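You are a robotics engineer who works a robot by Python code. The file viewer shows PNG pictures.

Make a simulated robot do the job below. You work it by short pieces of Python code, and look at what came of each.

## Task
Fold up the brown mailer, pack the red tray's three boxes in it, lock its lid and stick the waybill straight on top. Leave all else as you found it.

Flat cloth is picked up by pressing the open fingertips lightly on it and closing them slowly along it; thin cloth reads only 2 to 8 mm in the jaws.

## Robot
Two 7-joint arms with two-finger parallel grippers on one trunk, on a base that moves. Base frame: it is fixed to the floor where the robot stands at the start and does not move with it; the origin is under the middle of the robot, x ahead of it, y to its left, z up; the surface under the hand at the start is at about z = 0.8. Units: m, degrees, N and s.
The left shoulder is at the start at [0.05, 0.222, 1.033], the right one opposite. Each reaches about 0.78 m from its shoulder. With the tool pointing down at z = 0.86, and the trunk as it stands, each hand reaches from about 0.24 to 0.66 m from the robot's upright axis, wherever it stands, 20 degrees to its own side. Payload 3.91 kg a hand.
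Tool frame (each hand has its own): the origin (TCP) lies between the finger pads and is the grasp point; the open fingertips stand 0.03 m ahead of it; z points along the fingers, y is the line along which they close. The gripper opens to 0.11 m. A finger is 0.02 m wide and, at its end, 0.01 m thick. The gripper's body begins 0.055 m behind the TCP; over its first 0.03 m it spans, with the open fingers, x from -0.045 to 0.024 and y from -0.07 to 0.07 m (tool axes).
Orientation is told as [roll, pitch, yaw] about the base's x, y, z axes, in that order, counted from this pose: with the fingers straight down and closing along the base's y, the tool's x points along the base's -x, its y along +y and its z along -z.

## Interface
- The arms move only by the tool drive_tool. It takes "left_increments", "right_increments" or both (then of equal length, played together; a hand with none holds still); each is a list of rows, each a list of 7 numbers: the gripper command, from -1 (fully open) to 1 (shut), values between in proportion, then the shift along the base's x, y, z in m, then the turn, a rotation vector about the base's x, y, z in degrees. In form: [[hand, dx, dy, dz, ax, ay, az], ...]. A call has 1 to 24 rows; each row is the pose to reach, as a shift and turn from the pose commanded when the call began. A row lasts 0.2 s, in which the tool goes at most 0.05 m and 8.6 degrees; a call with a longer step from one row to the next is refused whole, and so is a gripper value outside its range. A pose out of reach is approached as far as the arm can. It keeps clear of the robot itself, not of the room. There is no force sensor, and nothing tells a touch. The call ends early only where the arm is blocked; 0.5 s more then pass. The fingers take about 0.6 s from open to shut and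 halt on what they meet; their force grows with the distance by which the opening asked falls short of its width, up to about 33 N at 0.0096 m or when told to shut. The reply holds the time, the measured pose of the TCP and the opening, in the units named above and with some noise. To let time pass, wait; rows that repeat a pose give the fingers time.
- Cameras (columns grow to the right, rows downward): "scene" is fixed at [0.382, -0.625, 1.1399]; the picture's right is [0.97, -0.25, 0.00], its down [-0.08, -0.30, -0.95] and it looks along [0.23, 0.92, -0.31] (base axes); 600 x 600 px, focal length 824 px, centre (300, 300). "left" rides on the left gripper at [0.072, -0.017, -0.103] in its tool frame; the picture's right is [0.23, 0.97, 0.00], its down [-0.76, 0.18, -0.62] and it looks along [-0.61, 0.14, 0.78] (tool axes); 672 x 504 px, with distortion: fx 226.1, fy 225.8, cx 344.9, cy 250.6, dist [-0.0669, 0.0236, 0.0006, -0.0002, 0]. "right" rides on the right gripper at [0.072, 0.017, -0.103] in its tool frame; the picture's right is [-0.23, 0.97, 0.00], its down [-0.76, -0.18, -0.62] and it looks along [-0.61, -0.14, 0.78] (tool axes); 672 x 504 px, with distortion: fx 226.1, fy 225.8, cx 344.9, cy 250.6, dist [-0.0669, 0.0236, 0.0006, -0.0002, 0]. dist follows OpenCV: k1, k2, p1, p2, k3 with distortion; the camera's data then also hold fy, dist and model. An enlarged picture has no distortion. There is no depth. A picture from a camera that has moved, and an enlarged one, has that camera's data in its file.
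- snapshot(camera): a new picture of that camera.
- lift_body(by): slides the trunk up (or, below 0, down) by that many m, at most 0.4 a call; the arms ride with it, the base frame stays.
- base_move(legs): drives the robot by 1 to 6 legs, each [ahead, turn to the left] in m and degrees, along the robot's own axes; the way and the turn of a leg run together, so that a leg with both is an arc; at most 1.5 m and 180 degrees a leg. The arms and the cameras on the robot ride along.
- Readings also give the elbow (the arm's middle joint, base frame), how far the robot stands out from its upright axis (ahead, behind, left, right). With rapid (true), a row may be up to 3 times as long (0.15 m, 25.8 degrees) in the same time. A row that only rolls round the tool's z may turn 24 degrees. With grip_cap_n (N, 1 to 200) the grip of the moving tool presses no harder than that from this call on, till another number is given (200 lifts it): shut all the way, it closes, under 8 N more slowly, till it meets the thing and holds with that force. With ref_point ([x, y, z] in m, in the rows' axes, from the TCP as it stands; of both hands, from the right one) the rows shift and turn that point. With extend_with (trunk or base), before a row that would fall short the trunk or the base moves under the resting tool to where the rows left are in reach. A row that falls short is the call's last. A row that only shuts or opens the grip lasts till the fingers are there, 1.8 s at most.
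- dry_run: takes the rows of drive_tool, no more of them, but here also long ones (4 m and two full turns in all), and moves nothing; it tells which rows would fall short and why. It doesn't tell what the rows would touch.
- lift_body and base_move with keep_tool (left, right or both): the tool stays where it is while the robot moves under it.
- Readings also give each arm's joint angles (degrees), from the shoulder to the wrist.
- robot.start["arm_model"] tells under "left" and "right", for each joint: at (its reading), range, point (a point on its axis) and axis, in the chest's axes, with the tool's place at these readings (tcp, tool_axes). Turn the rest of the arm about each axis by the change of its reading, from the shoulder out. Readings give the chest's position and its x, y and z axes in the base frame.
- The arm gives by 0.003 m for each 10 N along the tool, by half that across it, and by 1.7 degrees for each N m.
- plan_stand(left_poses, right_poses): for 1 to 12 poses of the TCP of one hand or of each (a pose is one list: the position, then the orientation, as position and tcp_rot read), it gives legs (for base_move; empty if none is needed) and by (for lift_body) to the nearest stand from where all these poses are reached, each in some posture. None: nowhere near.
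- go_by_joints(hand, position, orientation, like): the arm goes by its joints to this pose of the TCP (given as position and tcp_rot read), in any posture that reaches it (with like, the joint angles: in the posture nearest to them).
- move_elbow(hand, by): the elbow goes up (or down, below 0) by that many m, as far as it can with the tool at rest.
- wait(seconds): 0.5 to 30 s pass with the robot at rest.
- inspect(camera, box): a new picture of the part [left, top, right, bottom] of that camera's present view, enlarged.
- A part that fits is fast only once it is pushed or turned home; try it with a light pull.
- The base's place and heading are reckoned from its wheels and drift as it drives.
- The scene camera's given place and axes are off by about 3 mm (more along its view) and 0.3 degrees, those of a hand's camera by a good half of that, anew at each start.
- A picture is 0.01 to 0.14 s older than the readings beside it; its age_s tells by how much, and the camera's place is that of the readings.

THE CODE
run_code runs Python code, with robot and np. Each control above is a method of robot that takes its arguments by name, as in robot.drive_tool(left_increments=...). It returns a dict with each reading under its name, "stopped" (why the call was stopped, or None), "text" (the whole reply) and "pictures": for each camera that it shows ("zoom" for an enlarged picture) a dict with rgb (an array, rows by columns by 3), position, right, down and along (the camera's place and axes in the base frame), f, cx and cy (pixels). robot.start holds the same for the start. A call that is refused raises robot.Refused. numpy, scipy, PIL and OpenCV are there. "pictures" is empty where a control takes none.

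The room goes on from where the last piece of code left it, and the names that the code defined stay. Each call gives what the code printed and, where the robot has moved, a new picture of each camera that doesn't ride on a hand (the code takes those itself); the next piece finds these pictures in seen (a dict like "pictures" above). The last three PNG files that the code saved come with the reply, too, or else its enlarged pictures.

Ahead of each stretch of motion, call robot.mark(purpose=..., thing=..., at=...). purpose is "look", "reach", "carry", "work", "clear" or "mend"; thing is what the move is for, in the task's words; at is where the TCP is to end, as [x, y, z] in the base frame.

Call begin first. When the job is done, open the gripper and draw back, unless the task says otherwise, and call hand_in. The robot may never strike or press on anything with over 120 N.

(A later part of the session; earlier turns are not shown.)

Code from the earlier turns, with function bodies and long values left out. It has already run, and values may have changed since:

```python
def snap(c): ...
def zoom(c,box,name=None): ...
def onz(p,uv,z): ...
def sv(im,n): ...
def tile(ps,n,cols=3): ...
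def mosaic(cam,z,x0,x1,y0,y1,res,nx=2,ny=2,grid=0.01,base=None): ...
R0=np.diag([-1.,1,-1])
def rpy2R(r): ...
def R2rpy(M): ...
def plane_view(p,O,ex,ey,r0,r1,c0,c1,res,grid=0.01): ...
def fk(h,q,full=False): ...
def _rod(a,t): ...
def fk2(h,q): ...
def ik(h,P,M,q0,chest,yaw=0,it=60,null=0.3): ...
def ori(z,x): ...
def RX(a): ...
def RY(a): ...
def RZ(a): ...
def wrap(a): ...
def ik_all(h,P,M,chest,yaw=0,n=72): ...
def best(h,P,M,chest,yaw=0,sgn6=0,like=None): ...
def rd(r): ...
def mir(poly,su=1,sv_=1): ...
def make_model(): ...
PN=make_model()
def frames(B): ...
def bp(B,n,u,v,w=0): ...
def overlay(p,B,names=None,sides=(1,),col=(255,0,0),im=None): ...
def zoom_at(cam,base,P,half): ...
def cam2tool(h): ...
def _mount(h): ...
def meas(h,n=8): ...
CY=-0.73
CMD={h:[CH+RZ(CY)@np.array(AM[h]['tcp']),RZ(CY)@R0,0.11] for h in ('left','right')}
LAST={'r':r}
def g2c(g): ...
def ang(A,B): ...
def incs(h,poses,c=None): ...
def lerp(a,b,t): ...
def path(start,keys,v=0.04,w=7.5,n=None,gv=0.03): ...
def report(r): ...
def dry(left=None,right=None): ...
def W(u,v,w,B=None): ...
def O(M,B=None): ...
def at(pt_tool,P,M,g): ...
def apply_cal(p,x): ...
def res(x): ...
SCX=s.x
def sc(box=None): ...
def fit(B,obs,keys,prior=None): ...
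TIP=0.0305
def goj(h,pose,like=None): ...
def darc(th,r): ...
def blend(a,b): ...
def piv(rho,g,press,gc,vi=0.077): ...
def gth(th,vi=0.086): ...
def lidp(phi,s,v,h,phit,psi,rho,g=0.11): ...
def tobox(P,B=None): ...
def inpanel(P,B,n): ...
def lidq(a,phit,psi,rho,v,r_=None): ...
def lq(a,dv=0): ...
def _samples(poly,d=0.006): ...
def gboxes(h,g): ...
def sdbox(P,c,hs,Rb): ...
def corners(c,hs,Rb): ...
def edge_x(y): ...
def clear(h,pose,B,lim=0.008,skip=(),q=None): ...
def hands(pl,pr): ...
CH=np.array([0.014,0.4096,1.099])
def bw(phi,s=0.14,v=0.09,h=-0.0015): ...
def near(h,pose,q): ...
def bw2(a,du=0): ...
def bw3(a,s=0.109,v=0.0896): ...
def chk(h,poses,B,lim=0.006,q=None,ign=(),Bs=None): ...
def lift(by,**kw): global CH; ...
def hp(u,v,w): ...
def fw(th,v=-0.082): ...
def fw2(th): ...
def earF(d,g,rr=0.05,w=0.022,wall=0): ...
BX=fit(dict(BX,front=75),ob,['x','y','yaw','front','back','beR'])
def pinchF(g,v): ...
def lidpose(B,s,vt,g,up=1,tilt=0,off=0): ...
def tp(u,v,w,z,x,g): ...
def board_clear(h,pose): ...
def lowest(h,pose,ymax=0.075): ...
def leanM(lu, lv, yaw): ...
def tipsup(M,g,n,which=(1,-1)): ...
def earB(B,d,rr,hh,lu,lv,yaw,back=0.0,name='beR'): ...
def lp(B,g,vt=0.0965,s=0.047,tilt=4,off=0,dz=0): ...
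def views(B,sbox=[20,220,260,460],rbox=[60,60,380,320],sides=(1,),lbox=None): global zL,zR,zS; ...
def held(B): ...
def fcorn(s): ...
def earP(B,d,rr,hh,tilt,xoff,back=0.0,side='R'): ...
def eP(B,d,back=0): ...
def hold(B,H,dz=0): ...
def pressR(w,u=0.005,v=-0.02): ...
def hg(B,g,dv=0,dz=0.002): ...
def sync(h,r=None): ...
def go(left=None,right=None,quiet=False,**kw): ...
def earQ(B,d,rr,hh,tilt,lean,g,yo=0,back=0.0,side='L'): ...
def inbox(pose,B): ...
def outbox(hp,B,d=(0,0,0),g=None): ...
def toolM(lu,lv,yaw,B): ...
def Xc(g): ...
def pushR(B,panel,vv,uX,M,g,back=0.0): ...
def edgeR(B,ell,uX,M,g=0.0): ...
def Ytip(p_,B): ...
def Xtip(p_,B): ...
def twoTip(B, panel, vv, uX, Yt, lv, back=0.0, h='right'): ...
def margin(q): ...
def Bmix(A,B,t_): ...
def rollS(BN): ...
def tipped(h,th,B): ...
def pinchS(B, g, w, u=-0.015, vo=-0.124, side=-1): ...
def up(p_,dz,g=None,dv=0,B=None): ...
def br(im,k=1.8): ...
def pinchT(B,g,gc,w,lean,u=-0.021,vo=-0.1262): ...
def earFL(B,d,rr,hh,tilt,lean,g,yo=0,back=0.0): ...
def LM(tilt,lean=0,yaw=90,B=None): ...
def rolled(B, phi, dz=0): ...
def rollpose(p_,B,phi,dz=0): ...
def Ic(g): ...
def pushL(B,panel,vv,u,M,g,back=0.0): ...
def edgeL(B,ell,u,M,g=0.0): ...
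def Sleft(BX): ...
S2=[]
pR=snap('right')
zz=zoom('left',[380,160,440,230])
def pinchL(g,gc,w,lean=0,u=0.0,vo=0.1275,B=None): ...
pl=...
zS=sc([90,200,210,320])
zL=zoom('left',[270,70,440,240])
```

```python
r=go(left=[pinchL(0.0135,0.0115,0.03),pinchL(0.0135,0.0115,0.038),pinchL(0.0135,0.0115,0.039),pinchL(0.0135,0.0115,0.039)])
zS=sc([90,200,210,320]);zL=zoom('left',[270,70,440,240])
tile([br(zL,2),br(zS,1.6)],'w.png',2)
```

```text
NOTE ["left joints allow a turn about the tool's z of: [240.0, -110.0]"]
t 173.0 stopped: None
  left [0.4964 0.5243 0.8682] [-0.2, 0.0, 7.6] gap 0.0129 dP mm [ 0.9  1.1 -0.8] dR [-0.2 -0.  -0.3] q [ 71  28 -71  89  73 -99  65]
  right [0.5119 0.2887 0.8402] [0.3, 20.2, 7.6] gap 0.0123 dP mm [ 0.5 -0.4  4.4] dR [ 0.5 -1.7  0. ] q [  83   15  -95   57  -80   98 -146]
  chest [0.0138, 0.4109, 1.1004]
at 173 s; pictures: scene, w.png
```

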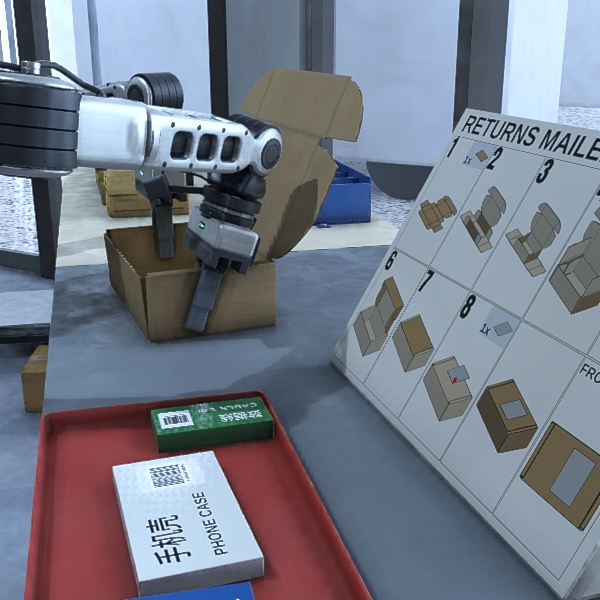

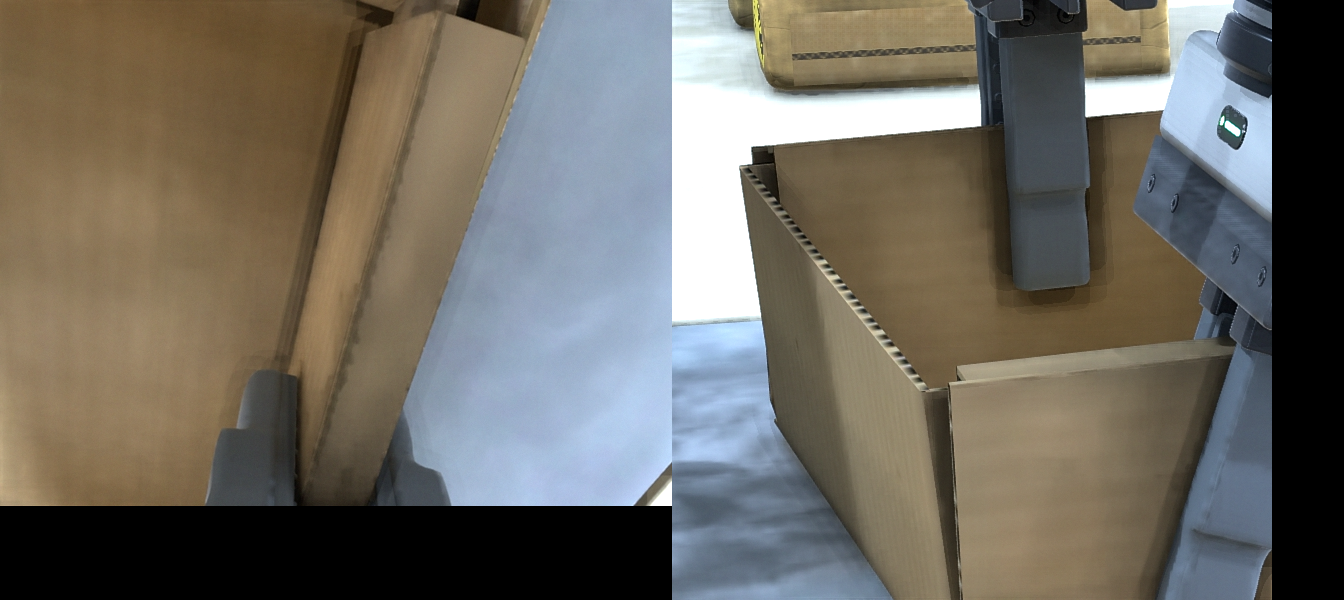

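```python
a=zoom('left',[320,90,390,190]);b=zoom('left',[340,30,450,130])
tile([br(a,2.2),br(b,2.2)],'w.png',2)
```

```text
at 173 s; pictures: w.png
```

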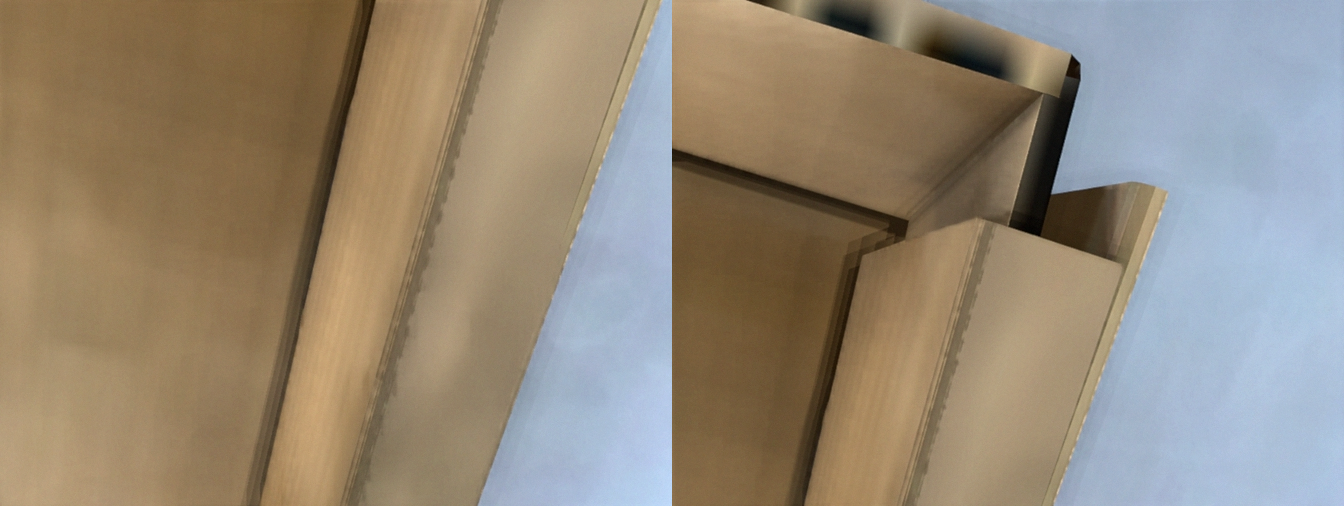

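```python
r=go(left=[pinchL(0.0135,0.0115,0.038,vo=0.129),pinchL(0.0135,0.0115,0.034,vo=0.129),pinchL(0.0135,0.0115,0.028,vo=0.129)])
a=zoom('left',[320,90,390,190]);b=zoom('left',[340,30,450,130]);zS=sc([90,200,210,320])
tile([br(a,2.2),br(b,2.2),br(zS,1.6)],'w.png',2)
```

```text
NOTE ["left joints allow a turn about the tool's z of: [240.0, -110.0]"]
t 174.0 stopped: None
  left [0.4973 0.5254 0.8615] [-0.4, -0.3, 7.9] gap 0.013 dP mm [2.  0.7 3.5] dR [-0.4 -0.4 -0. ] q [ 72  29 -72  89  74 -97  65]
  right [0.5119 0.2887 0.8403] [0.2, 20.2, 7.6] gap 0.0124 dP mm [ 0.5 -0.4  4.5] dR [ 0.4 -1.8  0.1] q [  84   15  -95   57  -80   98 -146]
  chest [0.0127, 0.4104, 1.0972]
at 174 s; pictures: scene, w.png
```

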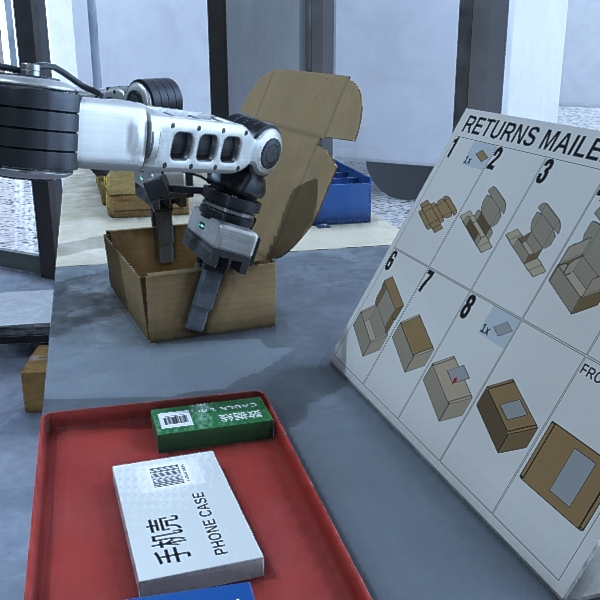

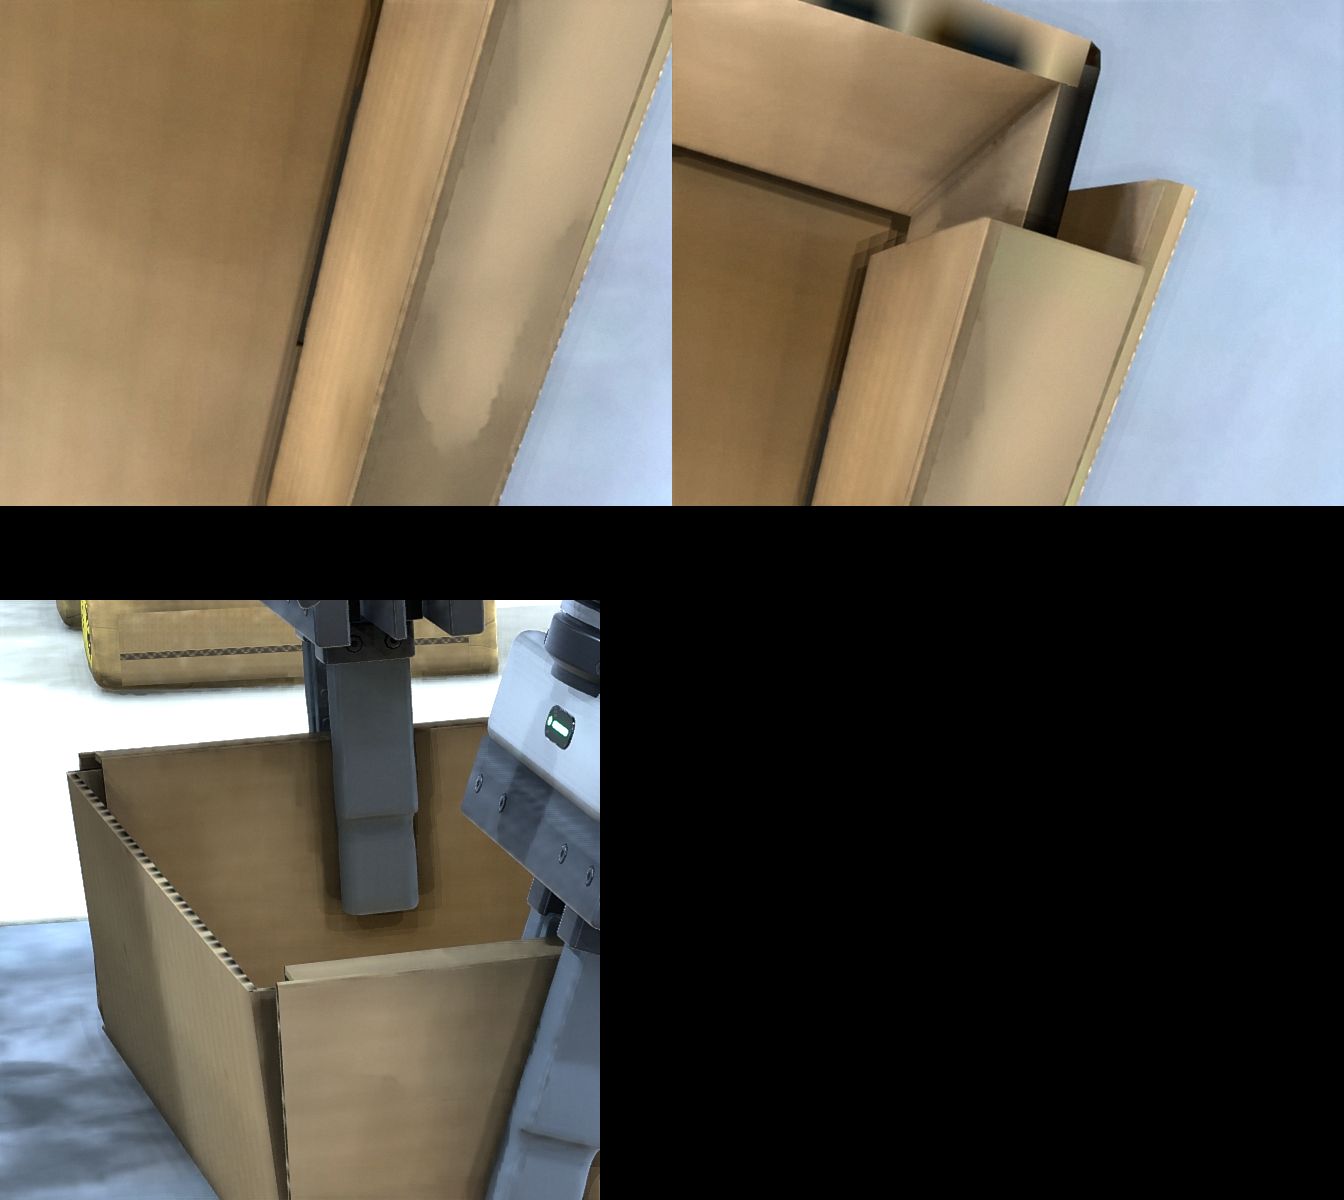

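```python
pl=[pinchL(0.019,0.019,0.029,-7,0.002,0.131),pinchL(0.02,0.02,0.024,-14.5,0.004,0.1315),pinchL(0.0135,0.0132,0.018,-22,0.005,0.129),pinchL(0.0135,0.0132,0.012,-22,0.005,0.129),pinchL(0.0135,0.0132,0.006,-22,0.005,0.129)]
Bq=dict(BX,front=85,back=89,lid=-24)
chk('left',pl[:4],Bq,0.005,ign=(('f-','in'),('f+','out'),('f','top'),('f-','fe'),('f-','be')))
robot.mark(purpose='work',thing="the mailer's left side wall (press its top home)",at=list(map(float,pl[-1][0])))
r=go(left=pl+[pl[-1]])
zS=sc([90,200,210,320]);a=zoom('left',[280,90,420,220]);pL=snap('left')
tile([br(a,2.2),br(zS,1.6),pL],'w.png',2)
```

```text
left 3 [ 64.  34. -74. 107.  48. -92.  76.] [('body', 'feL', 3), ('body', 'outL', 0), ('body', 'topL', 0), ('body', 'inL', 0)]
NOTE ["left joints allow a turn about the tool's z of: [270.0, -150.0]"]
t 175.3 stopped: None
  left [0.4902 0.5236 0.8381] [-0.3, -22.4, 7.9] gap 0.0132 dP mm [ 1.3 -0.2  4.3] dR [-0.2 -0.4 -0.1] q [ 67  34 -78 107  50 -89  78]
  right [0.5119 0.2886 0.8403] [0.3, 20.3, 7.7] gap 0.0124 dP mm [ 0.5 -0.5  4.5] dR [ 0.5 -1.6  0.1] q [  84   15  -95   57  -80   98 -146]
  chest [0.0125, 0.4104, 1.0974]
at 175 s; pictures: scene, w.png
```

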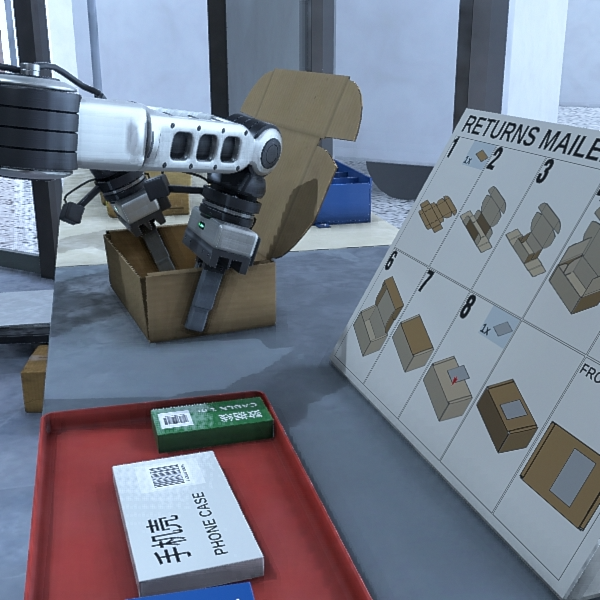

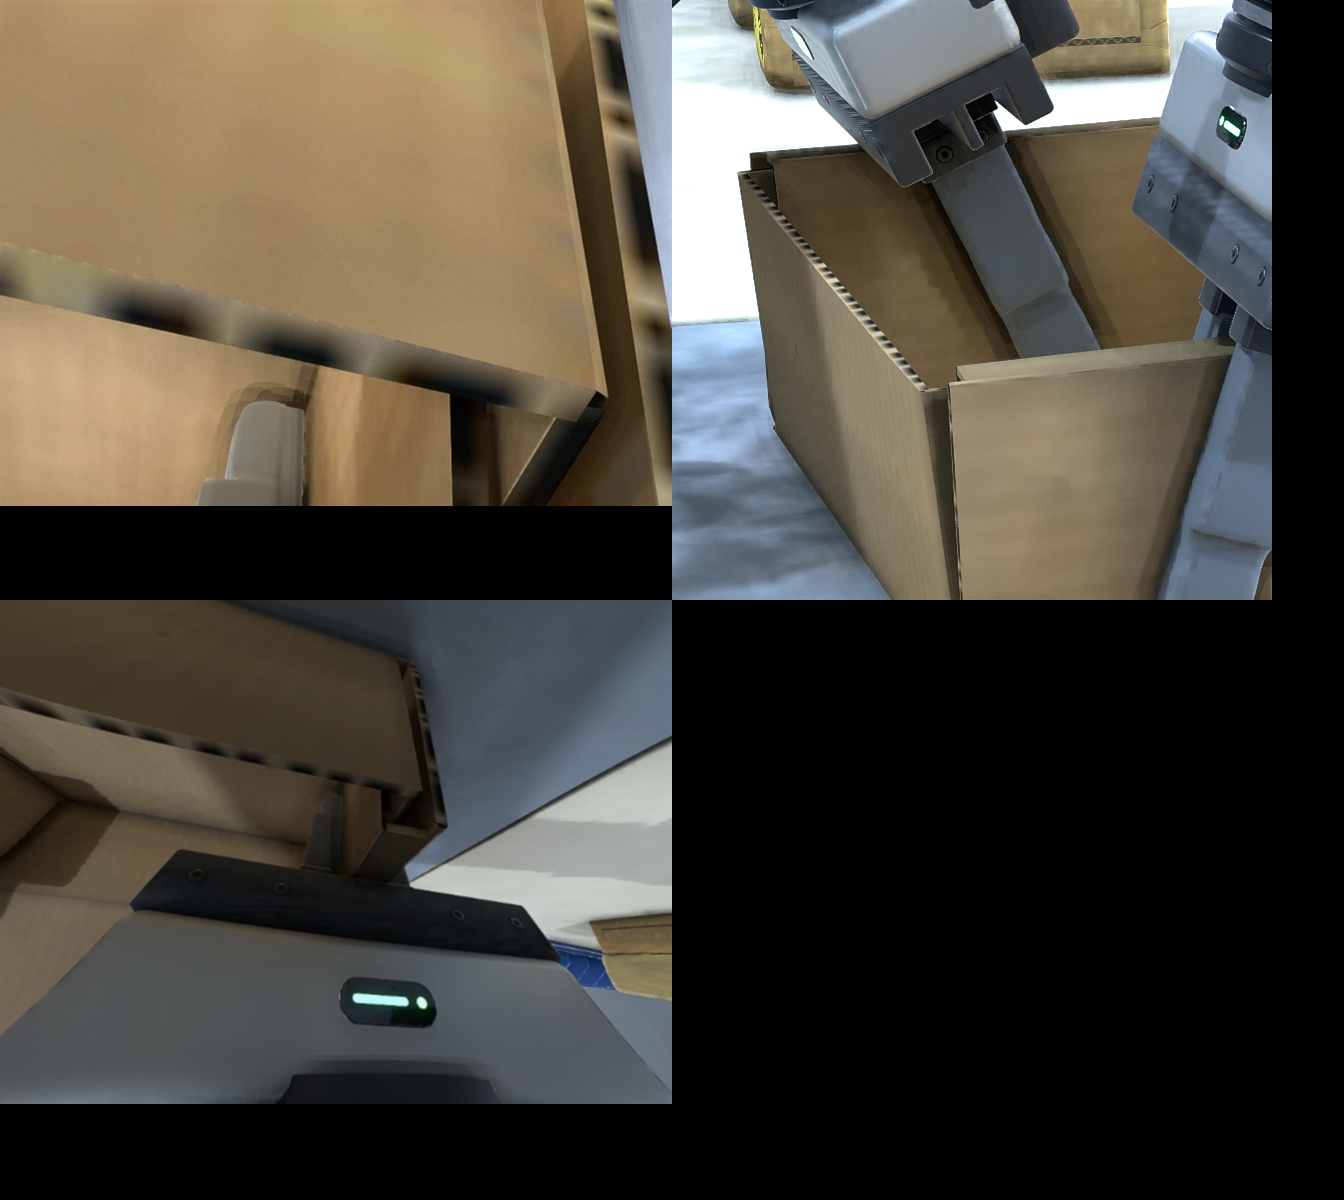

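```python
pl=[pinchL(0.0135,0.0132,0.003,-22,0.005,0.129)]*2+[pinchL(0.03,0.03,0.012,-22,0.005,0.137),pinchL(0.036,0.036,0.045,-14,0.0,0.14),pinchL(0.04,0.04,0.08,-7,-0.005,0.142),pinchL(0.04,0.04,0.105,0,-0.01,0.142)]
robot.mark(purpose='clear',thing="the mailer's left side wall",at=list(map(float,pl[-1][0])))
r=go(left=pl)
zS=sc([90,200,210,320]);pL=snap('left');a=zoom('left',[280,60,420,220])
tile([br(a,2.2),br(zS,1.6),overlay(pL,BX,sides=(-1,))],'w.png',2)
```

```text
NOTE ["left joints allow a turn about the tool's z of: [240.0, -100.0]"]
t 177.0 stopped: None
  left [0.4868 0.5233 0.9355] [-0.1, -0.1, 7.8] gap 0.0402 dP mm [1.4 0.2 0.5] dR [-0.1 -0.1 -0.1] q [  80   30  -72   93   82 -104   69]
  right [0.5119 0.2885 0.8403] [0.3, 20.3, 7.8] gap 0.0124 dP mm [ 0.5 -0.6  4.5] dR [ 0.5 -1.6  0.2] q [  83   15  -95   57  -80   98 -146]
  chest [0.0136, 0.4106, 1.1003]
at 177 s; pictures: scene, w.png
```

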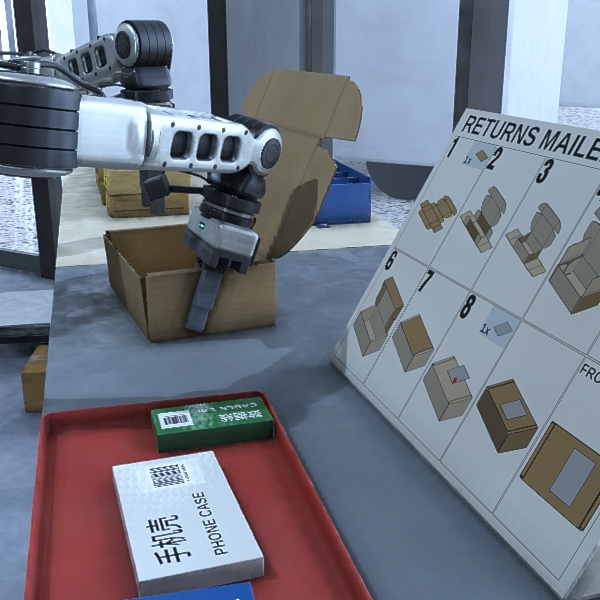

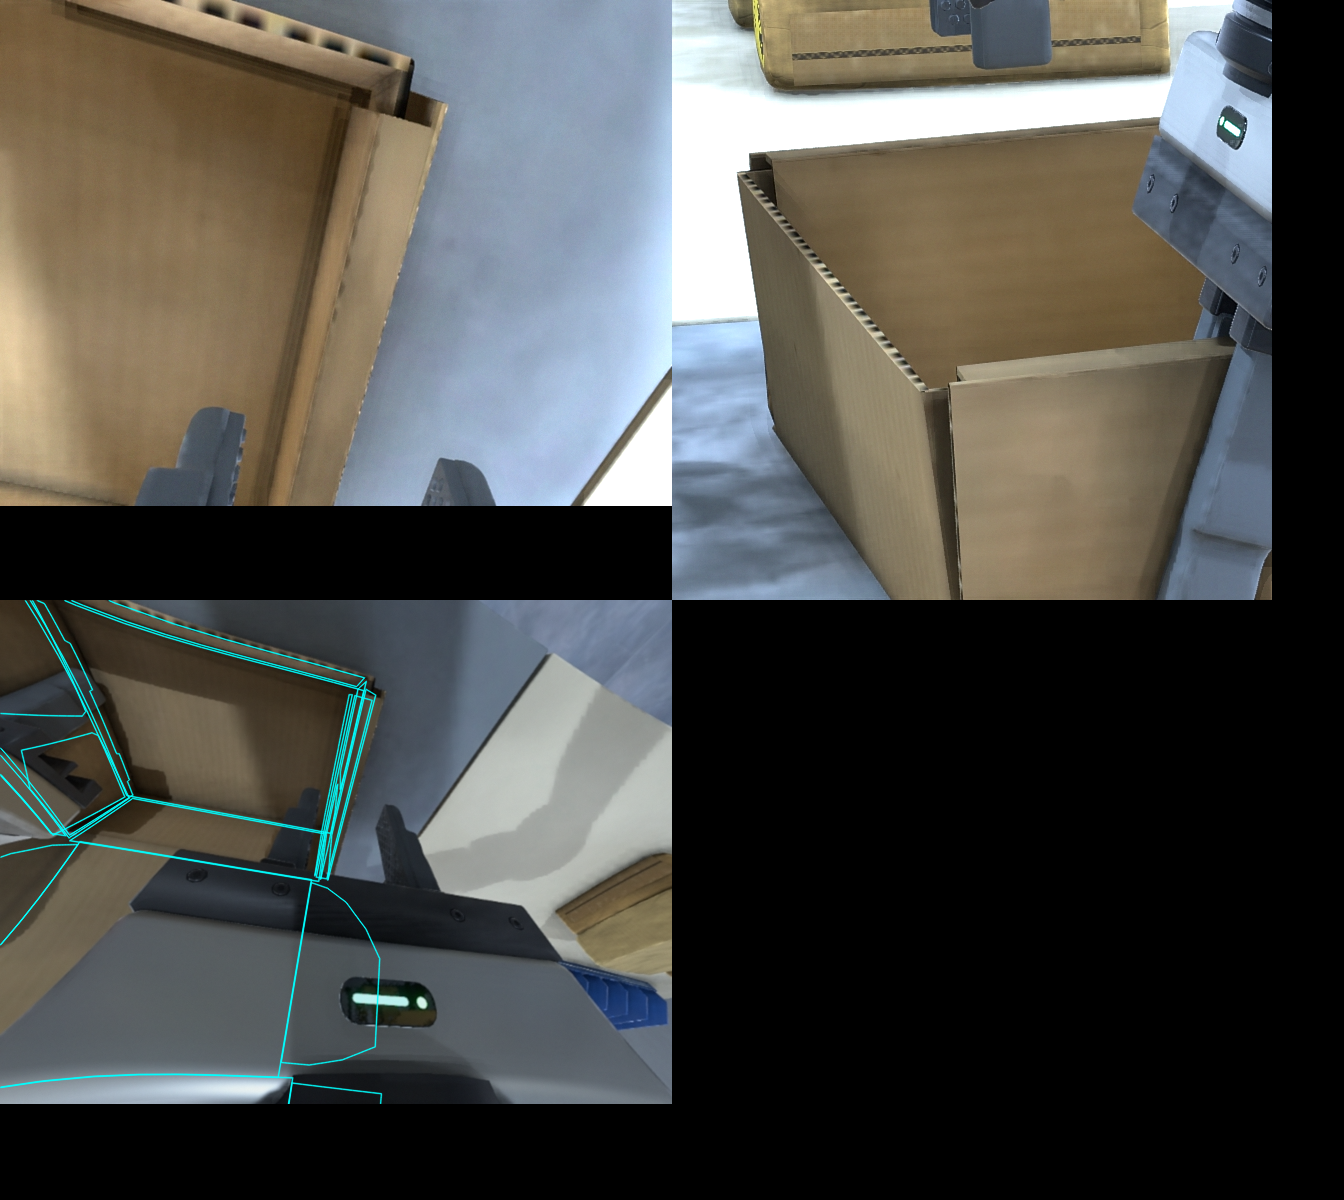

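```python
r=LAST['r'];mr=(np.array(r['right_position']),rpy2R(r['right_tcp_rot']),0.0135)
print(Ytip(mr,BX),Ytip((CMD['right'][0],CMD['right'][1],0.0135),BX))
BX.update(y=BX['y']+0.004,x=BX['x']-0.001,yaw=7.7,back=89,lid=-24,dustL=12,flap=0,front=85)
HBR=inbox(up(tuple(CMD['right']),0.005),BX)
BN=dict(BX,x=0.455,y=0.41,yaw=-0.7)
def flapside(B,f,vt,g,off=0):
    Rl,tl=frames(B)['flap'];P=Rl@np.array([0.314+f,vt,off])+tl
    return at([0,0,TIP],P,ori(-Rl[:,1],Rl[:,0]),g)
q=np.array(r['left_joint angles'])
for ld,fl in ((-24,0),(-15,0),(-10,30),(-5,60),(0,90),(0,130),(0,166),(-24,92)):
    b=dict(BN,lid=ld,flap=fl);p_=flapside(b,0.052,0.121,0.003)
    print(ld,fl,best('left',p_[0],p_[1],CH,CY,-1),[c for c in clear('left',p_,b,0.003) if 'lockL' not in c[1]])
```

```text
[-0.0266 -0.1206  0.0122] [-0.0279 -0.12    0.008 ]
-24 0 (array([ 75.,  23., -40.,  32., 135., -91., 124.]), 24, array([0.34, 0.73, 1.04])) [('f+tip', 'flap', 1), ('f-tip', 'flap', 1)]
-15 0 (array([ 67.,  30., -35.,  52., 134., -85., 123.]), 30, array([0.32, 0.77, 1.01])) [('f+tip', 'flap', 1), ('f-tip', 'flap', 1)]
-10 30 (array([ 57.,  35., -29.,  71., 133., -79.,  96.]), 31, array([0.29, 0.79, 0.98])) [('f+tip', 'flap', 1), ('f-tip', 'flap', 1)]
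-5 60 (array([ 47.,  39., -23.,  84., 132., -76.,  63.]), 32, array([0.26, 0.81, 0.95])) [('f+tip', 'flap', 1), ('f-tip', 'flap', 1)]
0 90 (array([ 39.,  40., -19.,  90., 131., -75.,  27.]), 33, array([0.23, 0.81, 0.93])) [('f+tip', 'flap', 1), ('f-tip', 'flap', 1)]
0 130 (array([ 38.,  38., -21.,  85., 131., -77., -19.]), 33, array([0.23, 0.81, 0.92])) [('f+tip', 'flap', 1), ('f-tip', 'flap', 1)]
0 166 (array([ 42.,  35., -25.,  75., 131., -79., -60.]), 33, array([0.25, 0.79, 0.93])) [('f+tip', 'flap', 1), ('f+tip', 'dustL', -6), ('f+mid', 'dustL', -5), ('f-tip', 'flap', 1), ('f-tip', 'dustL', 3), ('f-mid', 'dustL', -4)]
-24 92 (array([ 54.,  34., -29.,  68., 133., -81.,  42.]), 31, array([0.28, 0.79, 0.96])) [('f+tip', 'flap', 1), ('f-tip', 'flap', 1)]
at 177 s; pictures: none, as the robot has not moved
```

```python
preF=flapside(BN,0.052,0.205,0.06)
k1=at([0,0,TIP],W(0.03,0.2,0.17,BN),RZ(BN['yaw'])@RZ(25)@RY(0)@RX(-35)@R0,0.05)
k1=lerp(tuple(CMD['left']),preF,0.35);k1=(k1[0]+[-0.015,0.04,0.0],k1[1],0.05)
pl=path('left',[k1,preF],w=8.3);n=len(pl)
ts=[0,0,0,0,0.15,0.4,0.65,0.87,1]+[1]*30
pr=[outbox(HBR,Bmix(BX,BN,t_),(0,0,0.001 if 0<t_<1 else 0)) for t_ in ts[:9]]+[outbox(HBR,BN,(0,0,-0.004))]
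print(n);chk('left',pl,BX,0.01,Bs=[Bmix(BX,BN,t_) for t_ in ts])
print(min(hands(a_,pr[min(i,9)])[0] for i,a_ in enumerate(pl)))
robot.mark(purpose='reach',thing="the mailer's front flap",at=list(map(float,preF[0])))
r=go(left=pl,right=pr)
BX.update(BN)
pS=sc();pR=snap('right');pL=snap('left');zS=sc([20,50,400,430])
tile([overlay(pL,BX),overlay(pR,BX),overlay(zS,BX),zS],'w.png',2)
```

```text
16
left 6 [  83.   31.  -63.   49.  114. -114.   74.] [('f-mid', 'dustL', 10), ('body', 'lockL', 4)]
left 7 [  85.   29.  -66.   39.  120. -115.   75.] [('f-tip', 'dustL', 1), ('f-mid', 'dustL', 1), ('body', 'lockL', 10)]
left 8 [  89.   27.  -80.   29.  135. -114.   74.] [('f-tip', 'dustL', -6), ('f-mid', 'dustL', 10)]
9 no IK
10 no IK
11 no IK
12 no IK
13 no IK
14 no IK
15 no IK
0.139
Traceback (most recent call last):
  File "code166", line 10, in <module>
    r=go(left=pl,right=pr)
  File "code113", line 9, in go
    if 'every row is in reach' not in tx: raise RuntimeError(tx)
                                          ^^^^^^^^^^^^^^^^^^^^^^
RuntimeError: left hand would fall short: row 10, 11, 12, 13, 14, 15, 16 (row 10: joint 5, 6 at its end (1 is at the shoulder); short by 0.005 m and 3.0 degrees; no clear posture reaches the last pose from here; it does with the base 0.1 m ahead and 0.0 to the left; it does with the tool turned by [13.0, 0.0, 27.0] degrees about the base axes; with extend_with the robot looks for a place from which the rows are in reach)
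at 177 s; pictures: scene
```

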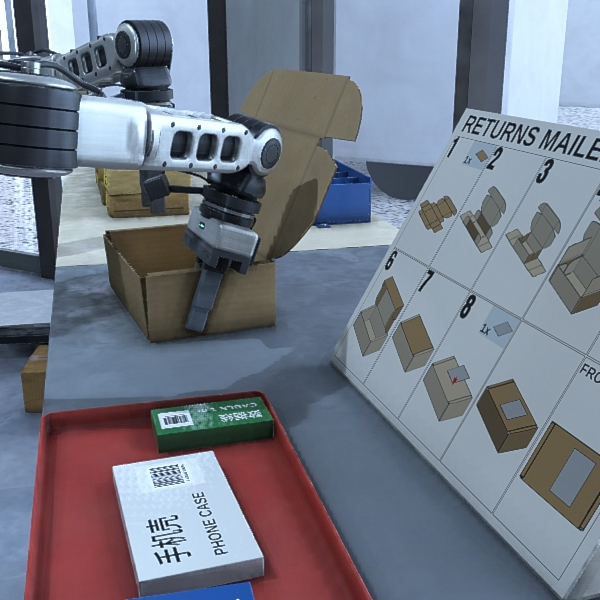

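```python
def preflap(B,ld,yo,vt=0.192,g=0.1):
    b=dict(B,lid=ld);P,M,_=flapside(b,0.052,vt,g);tip=P+M[:,2]*TIP
    Q=_rod(M[:,0],np.radians(yo));return at([0,0,TIP],tip,Q@M,g)
for x_,y_ in ((0.455,0.41),(0.45,0.39),(0.45,0.37),(0.44,0.38)):
    Bn=dict(BX,x=x_,y=y_,yaw=-0.7)
    print(x_,y_,[(ld,yo,(lambda b_: b_[1] if b_ else None)(best('left',*preflap(Bn,ld,yo)[:2],CH,CY,-1))) for ld in (-24,-19,-15) for yo in (0,12)])
```

```text
0.455 0.41 [(-24, 0, None), (-24, 12, 31), (-19, 0, 17), (-19, 12, 31), (-15, 0, 20), (-15, 12, 31)]
0.45 0.39 [(-24, 0, 17), (-24, 12, 33), (-19, 0, 22), (-19, 12, 33), (-15, 0, 24), (-15, 12, 33)]
0.45 0.37 [(-24, 0, 21), (-24, 12, 31), (-19, 0, 25), (-19, 12, 31), (-15, 0, 26), (-15, 12, 31)]
0.44 0.38 [(-24, 0, 22), (-24, 12, 30), (-19, 0, 25), (-19, 12, 30), (-15, 0, 26), (-15, 12, 30)]
at 177 s; pictures: none, as the robot has not moved
```

```python
BN=dict(BX,x=0.45,y=0.385,yaw=-0.7)
preF=preflap(BN,-20,6,0.197,0.07)
k1=lerp(tuple(CMD['left']),preF,0.45);k1=(k1[0]+[-0.045,0.035,0.0],k1[1],0.05)
k2=lerp(tuple(CMD['left']),preF,0.8);k2=(k2[0]+[-0.025,0.018,0.0],k2[1],0.06)
pl=path('left',[k1,k2,preF],w=8.3);n=len(pl)
ts=[0,0.0,0.12,0.35,0.62,0.86,1]+[1]*30
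pr=[outbox(HBR,Bmix(BX,BN,t_),(0,0,0.001 if 0<t_<1 else 0)) for t_ in ts[:7]]+[outbox(HBR,BN,(0,0,-0.004))]
print(n);chk('left',pl,BX,0.008,Bs=[Bmix(BX,BN,t_) for t_ in ts])
print(min(hands(a_,pr[min(i,7)])[0] for i,a_ in enumerate(pl)))
dry(left=pl,right=pr)
```

```text
16
left 13 [  65.   30.  -22.   50.  118. -101.  121.] [('f-tip', 'lockL', 5)]
left 15 [ 64.  30. -22.  50. 122. -90. 131.] []
0.137
dry 16 every row is in reach
at 177 s; pictures: scene
```

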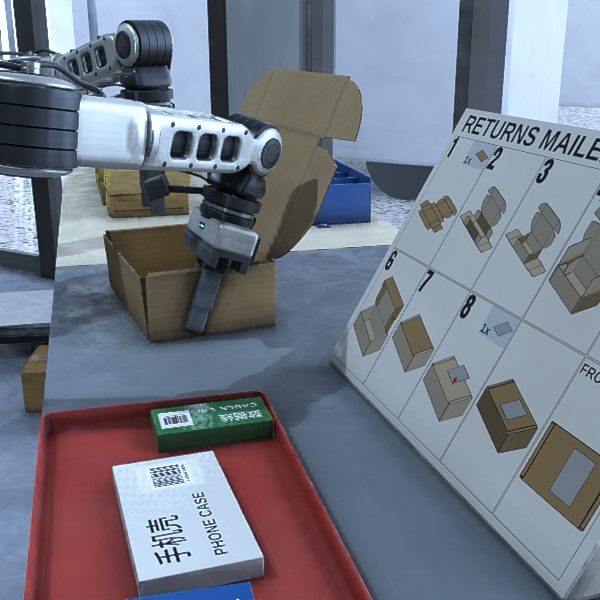

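```python
robot.mark(purpose='reach',thing="the mailer's front flap",at=list(map(float,preF[0])))
r=go(left=pl,right=pr)
BX.update(BN)
pS=sc();pR=snap('right');pL=snap('left');zS=sc([20,50,400,430])
tile([overlay(pL,BX),overlay(pR,BX),overlay(zS,BX),zS],'w.png',2)
```

```text
NOTE ["left joints allow a turn about the tool's z of: [300.0, -50.0]", "right joints allow a turn about the tool's z of: [310.0, -40.0]"]
t 180.6 stopped: None
  left [0.6057 0.6106 1.0774] [84.0, 68.9, 179.1] gap 0.0699 dP mm [1.3 0.1 1.2] dR [ 0.   0.1 -0.2] q [ 71  37 -45  49 142 -84 124]
  right [0.4337 0.2681 0.8408] [0.1, 20.4, -0.8] gap 0.0124 dP mm [0.7 0.3 4. ] dR [ 0.1 -1.6  0.1] q [  83   32  -94   87  -79   93 -125]
  chest [0.0141, 0.41, 1.0972]
at 181 s; pictures: scene, w.png
```

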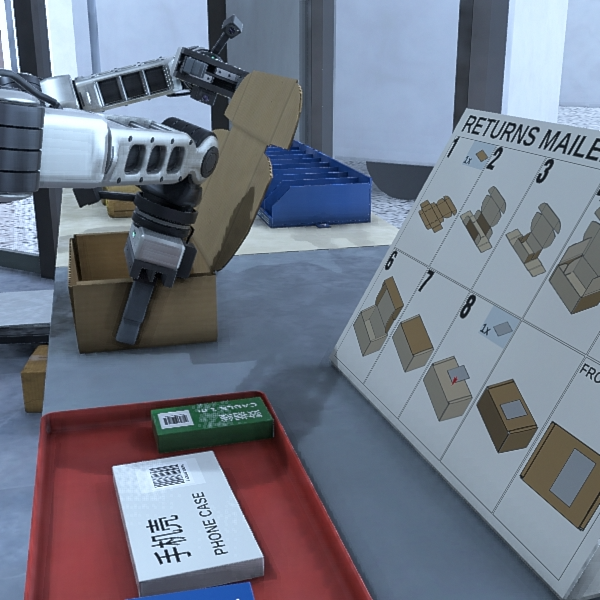

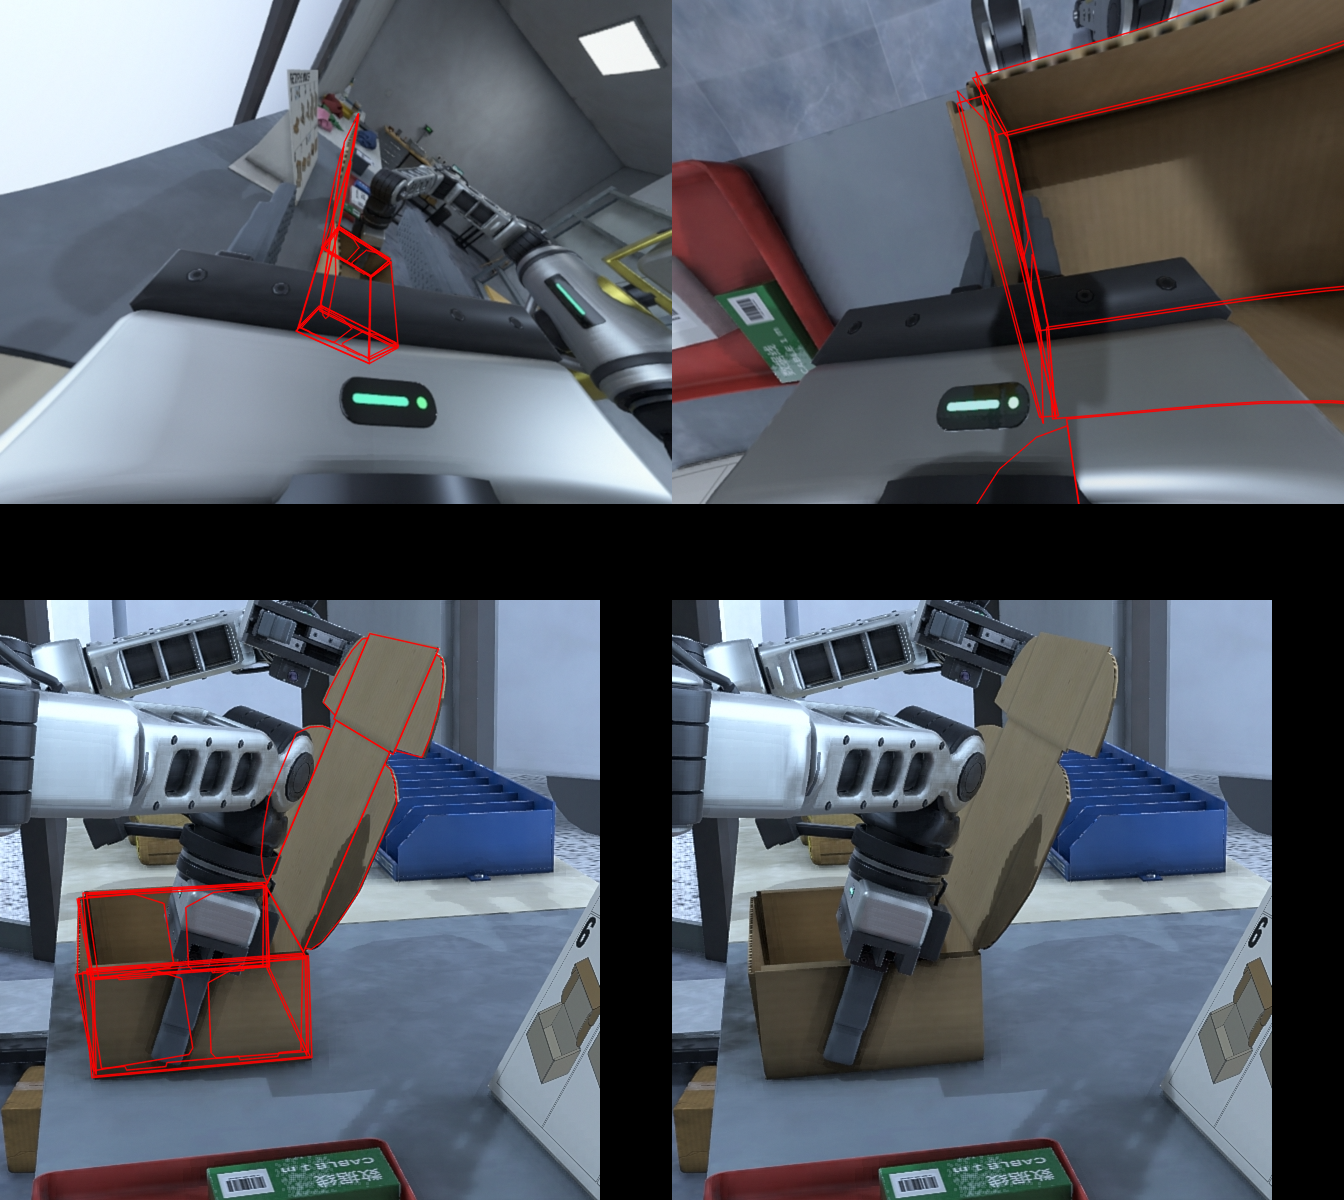

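```python
a=apply_cal(zoom_at('scene',pS,bp(BX,'flap',0.325,-0.12,0),50),SCX);b=zoom('left',[280,100,420,260])
tile([br(a,1.3),overlay(a,BX,im=br(a,1.3)),br(b,1.3),overlay(b,BX,sides=(1,-1),im=br(b,1.3))],'w.png',2)
```

```text
at 181 s; pictures: w.png
```

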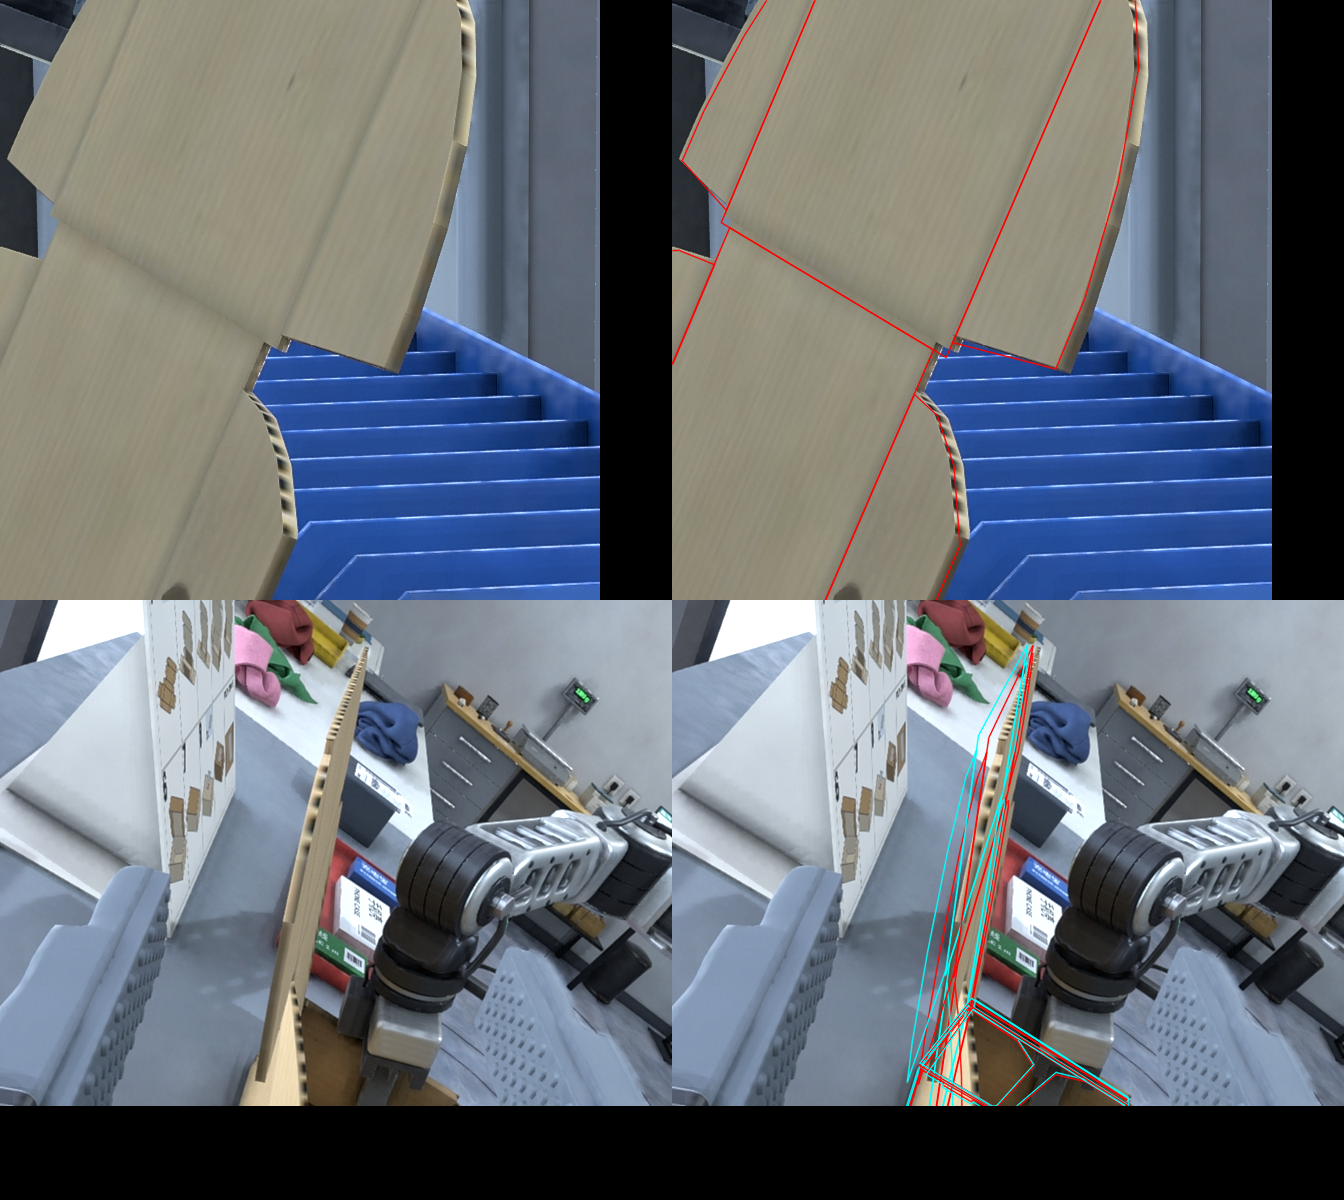

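```python
PN['lid']['pt']=np.array([0.158,0,0]);PN['flap']['pt']=np.array([0.3153,0,0]);BX['lid']=-23
HBm=inbox(tuple(CMD['right']),BX);vo=Ytip((CMD['right'][0],CMD['right'][1],0.0135),BX)[1];uu=Ytip((CMD['right'][0],CMD['right'][1],0.0135),BX)[0];print(vo,uu)
pr=[pinchT(BX,0.019,0.019,0.013,22,uu,vo-0.0027),pinchT(BX,0.019,0.019,0.019,15,uu,vo-0.0027),pinchT(BX,0.019,0.019,0.024,7.5,uu-0.002,vo-0.0027),pinchT(BX,0.0135,0.011,0.027,0,uu-0.004,vo),pinchT(BX,0.0135,0.009,0.027,0,uu-0.004,vo),pinchT(BX,0.0135,0.009,0.025,0,uu-0.004,vo)]
pl=path('left',[flapside(BX,0.052,0.16,0.055),flapside(BX,0.052,0.121,0.04)],v=0.03)+[flapside(BX,0.052,0.121,0.012),flapside(BX,0.052,0.121,0.0),flapside(BX,0.052,0.121,0.0)]
qr=np.array(LAST['r']['right_joint angles']);qr=near('right',pr[-1],qr)
for fl in (60,90,120,150): print(fl,[c for c in clear('right',pr[-1],dict(BX,flap=fl),0.04,q=qr) if c[1] in('flap','lockR')])
robot.mark(purpose='reach',thing="the mailer's front flap",at=list(map(float,pl[-1][0])))
r=go(left=pl,right=pr)
pS=sc();pR=snap('right');pL=snap('left');zS=sc([20,50,400,430])
tile([overlay(pL,BX),zoom('right',[270,100,410,240]),overlay(zS,BX)],'w.png',2)
```

```text
-0.1241455684425651 -0.02704545497226084
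60 []
90 []
120 []
150 []
NOTE ["left joints allow a turn about the tool's z of: [300.0, -50.0]", "right joints allow a turn about the tool's z of: [280.0, -60.0]"]
t 182.9 stopped: None
  left [0.6184 0.5332 1.0707] [89.2, 65.7, 178.2] gap 0.0025 dP mm [ 2.6 -1.3 -0.3] dR [ 0.3  0.3 -0.4] q [ 73  26 -46  42 141 -84 125]
  right [0.4166 0.2673 0.8554] [0.0, -0.1, -0.9] gap 0.0129 dP mm [-0.9 -0.7  0.4] dR [-0.  -0.1 -0.2] q [  86   40  -96  110  -96   83 -110]
  chest [0.0147, 0.4103, 1.0982]
at 183 s; pictures: scene, w.png
```

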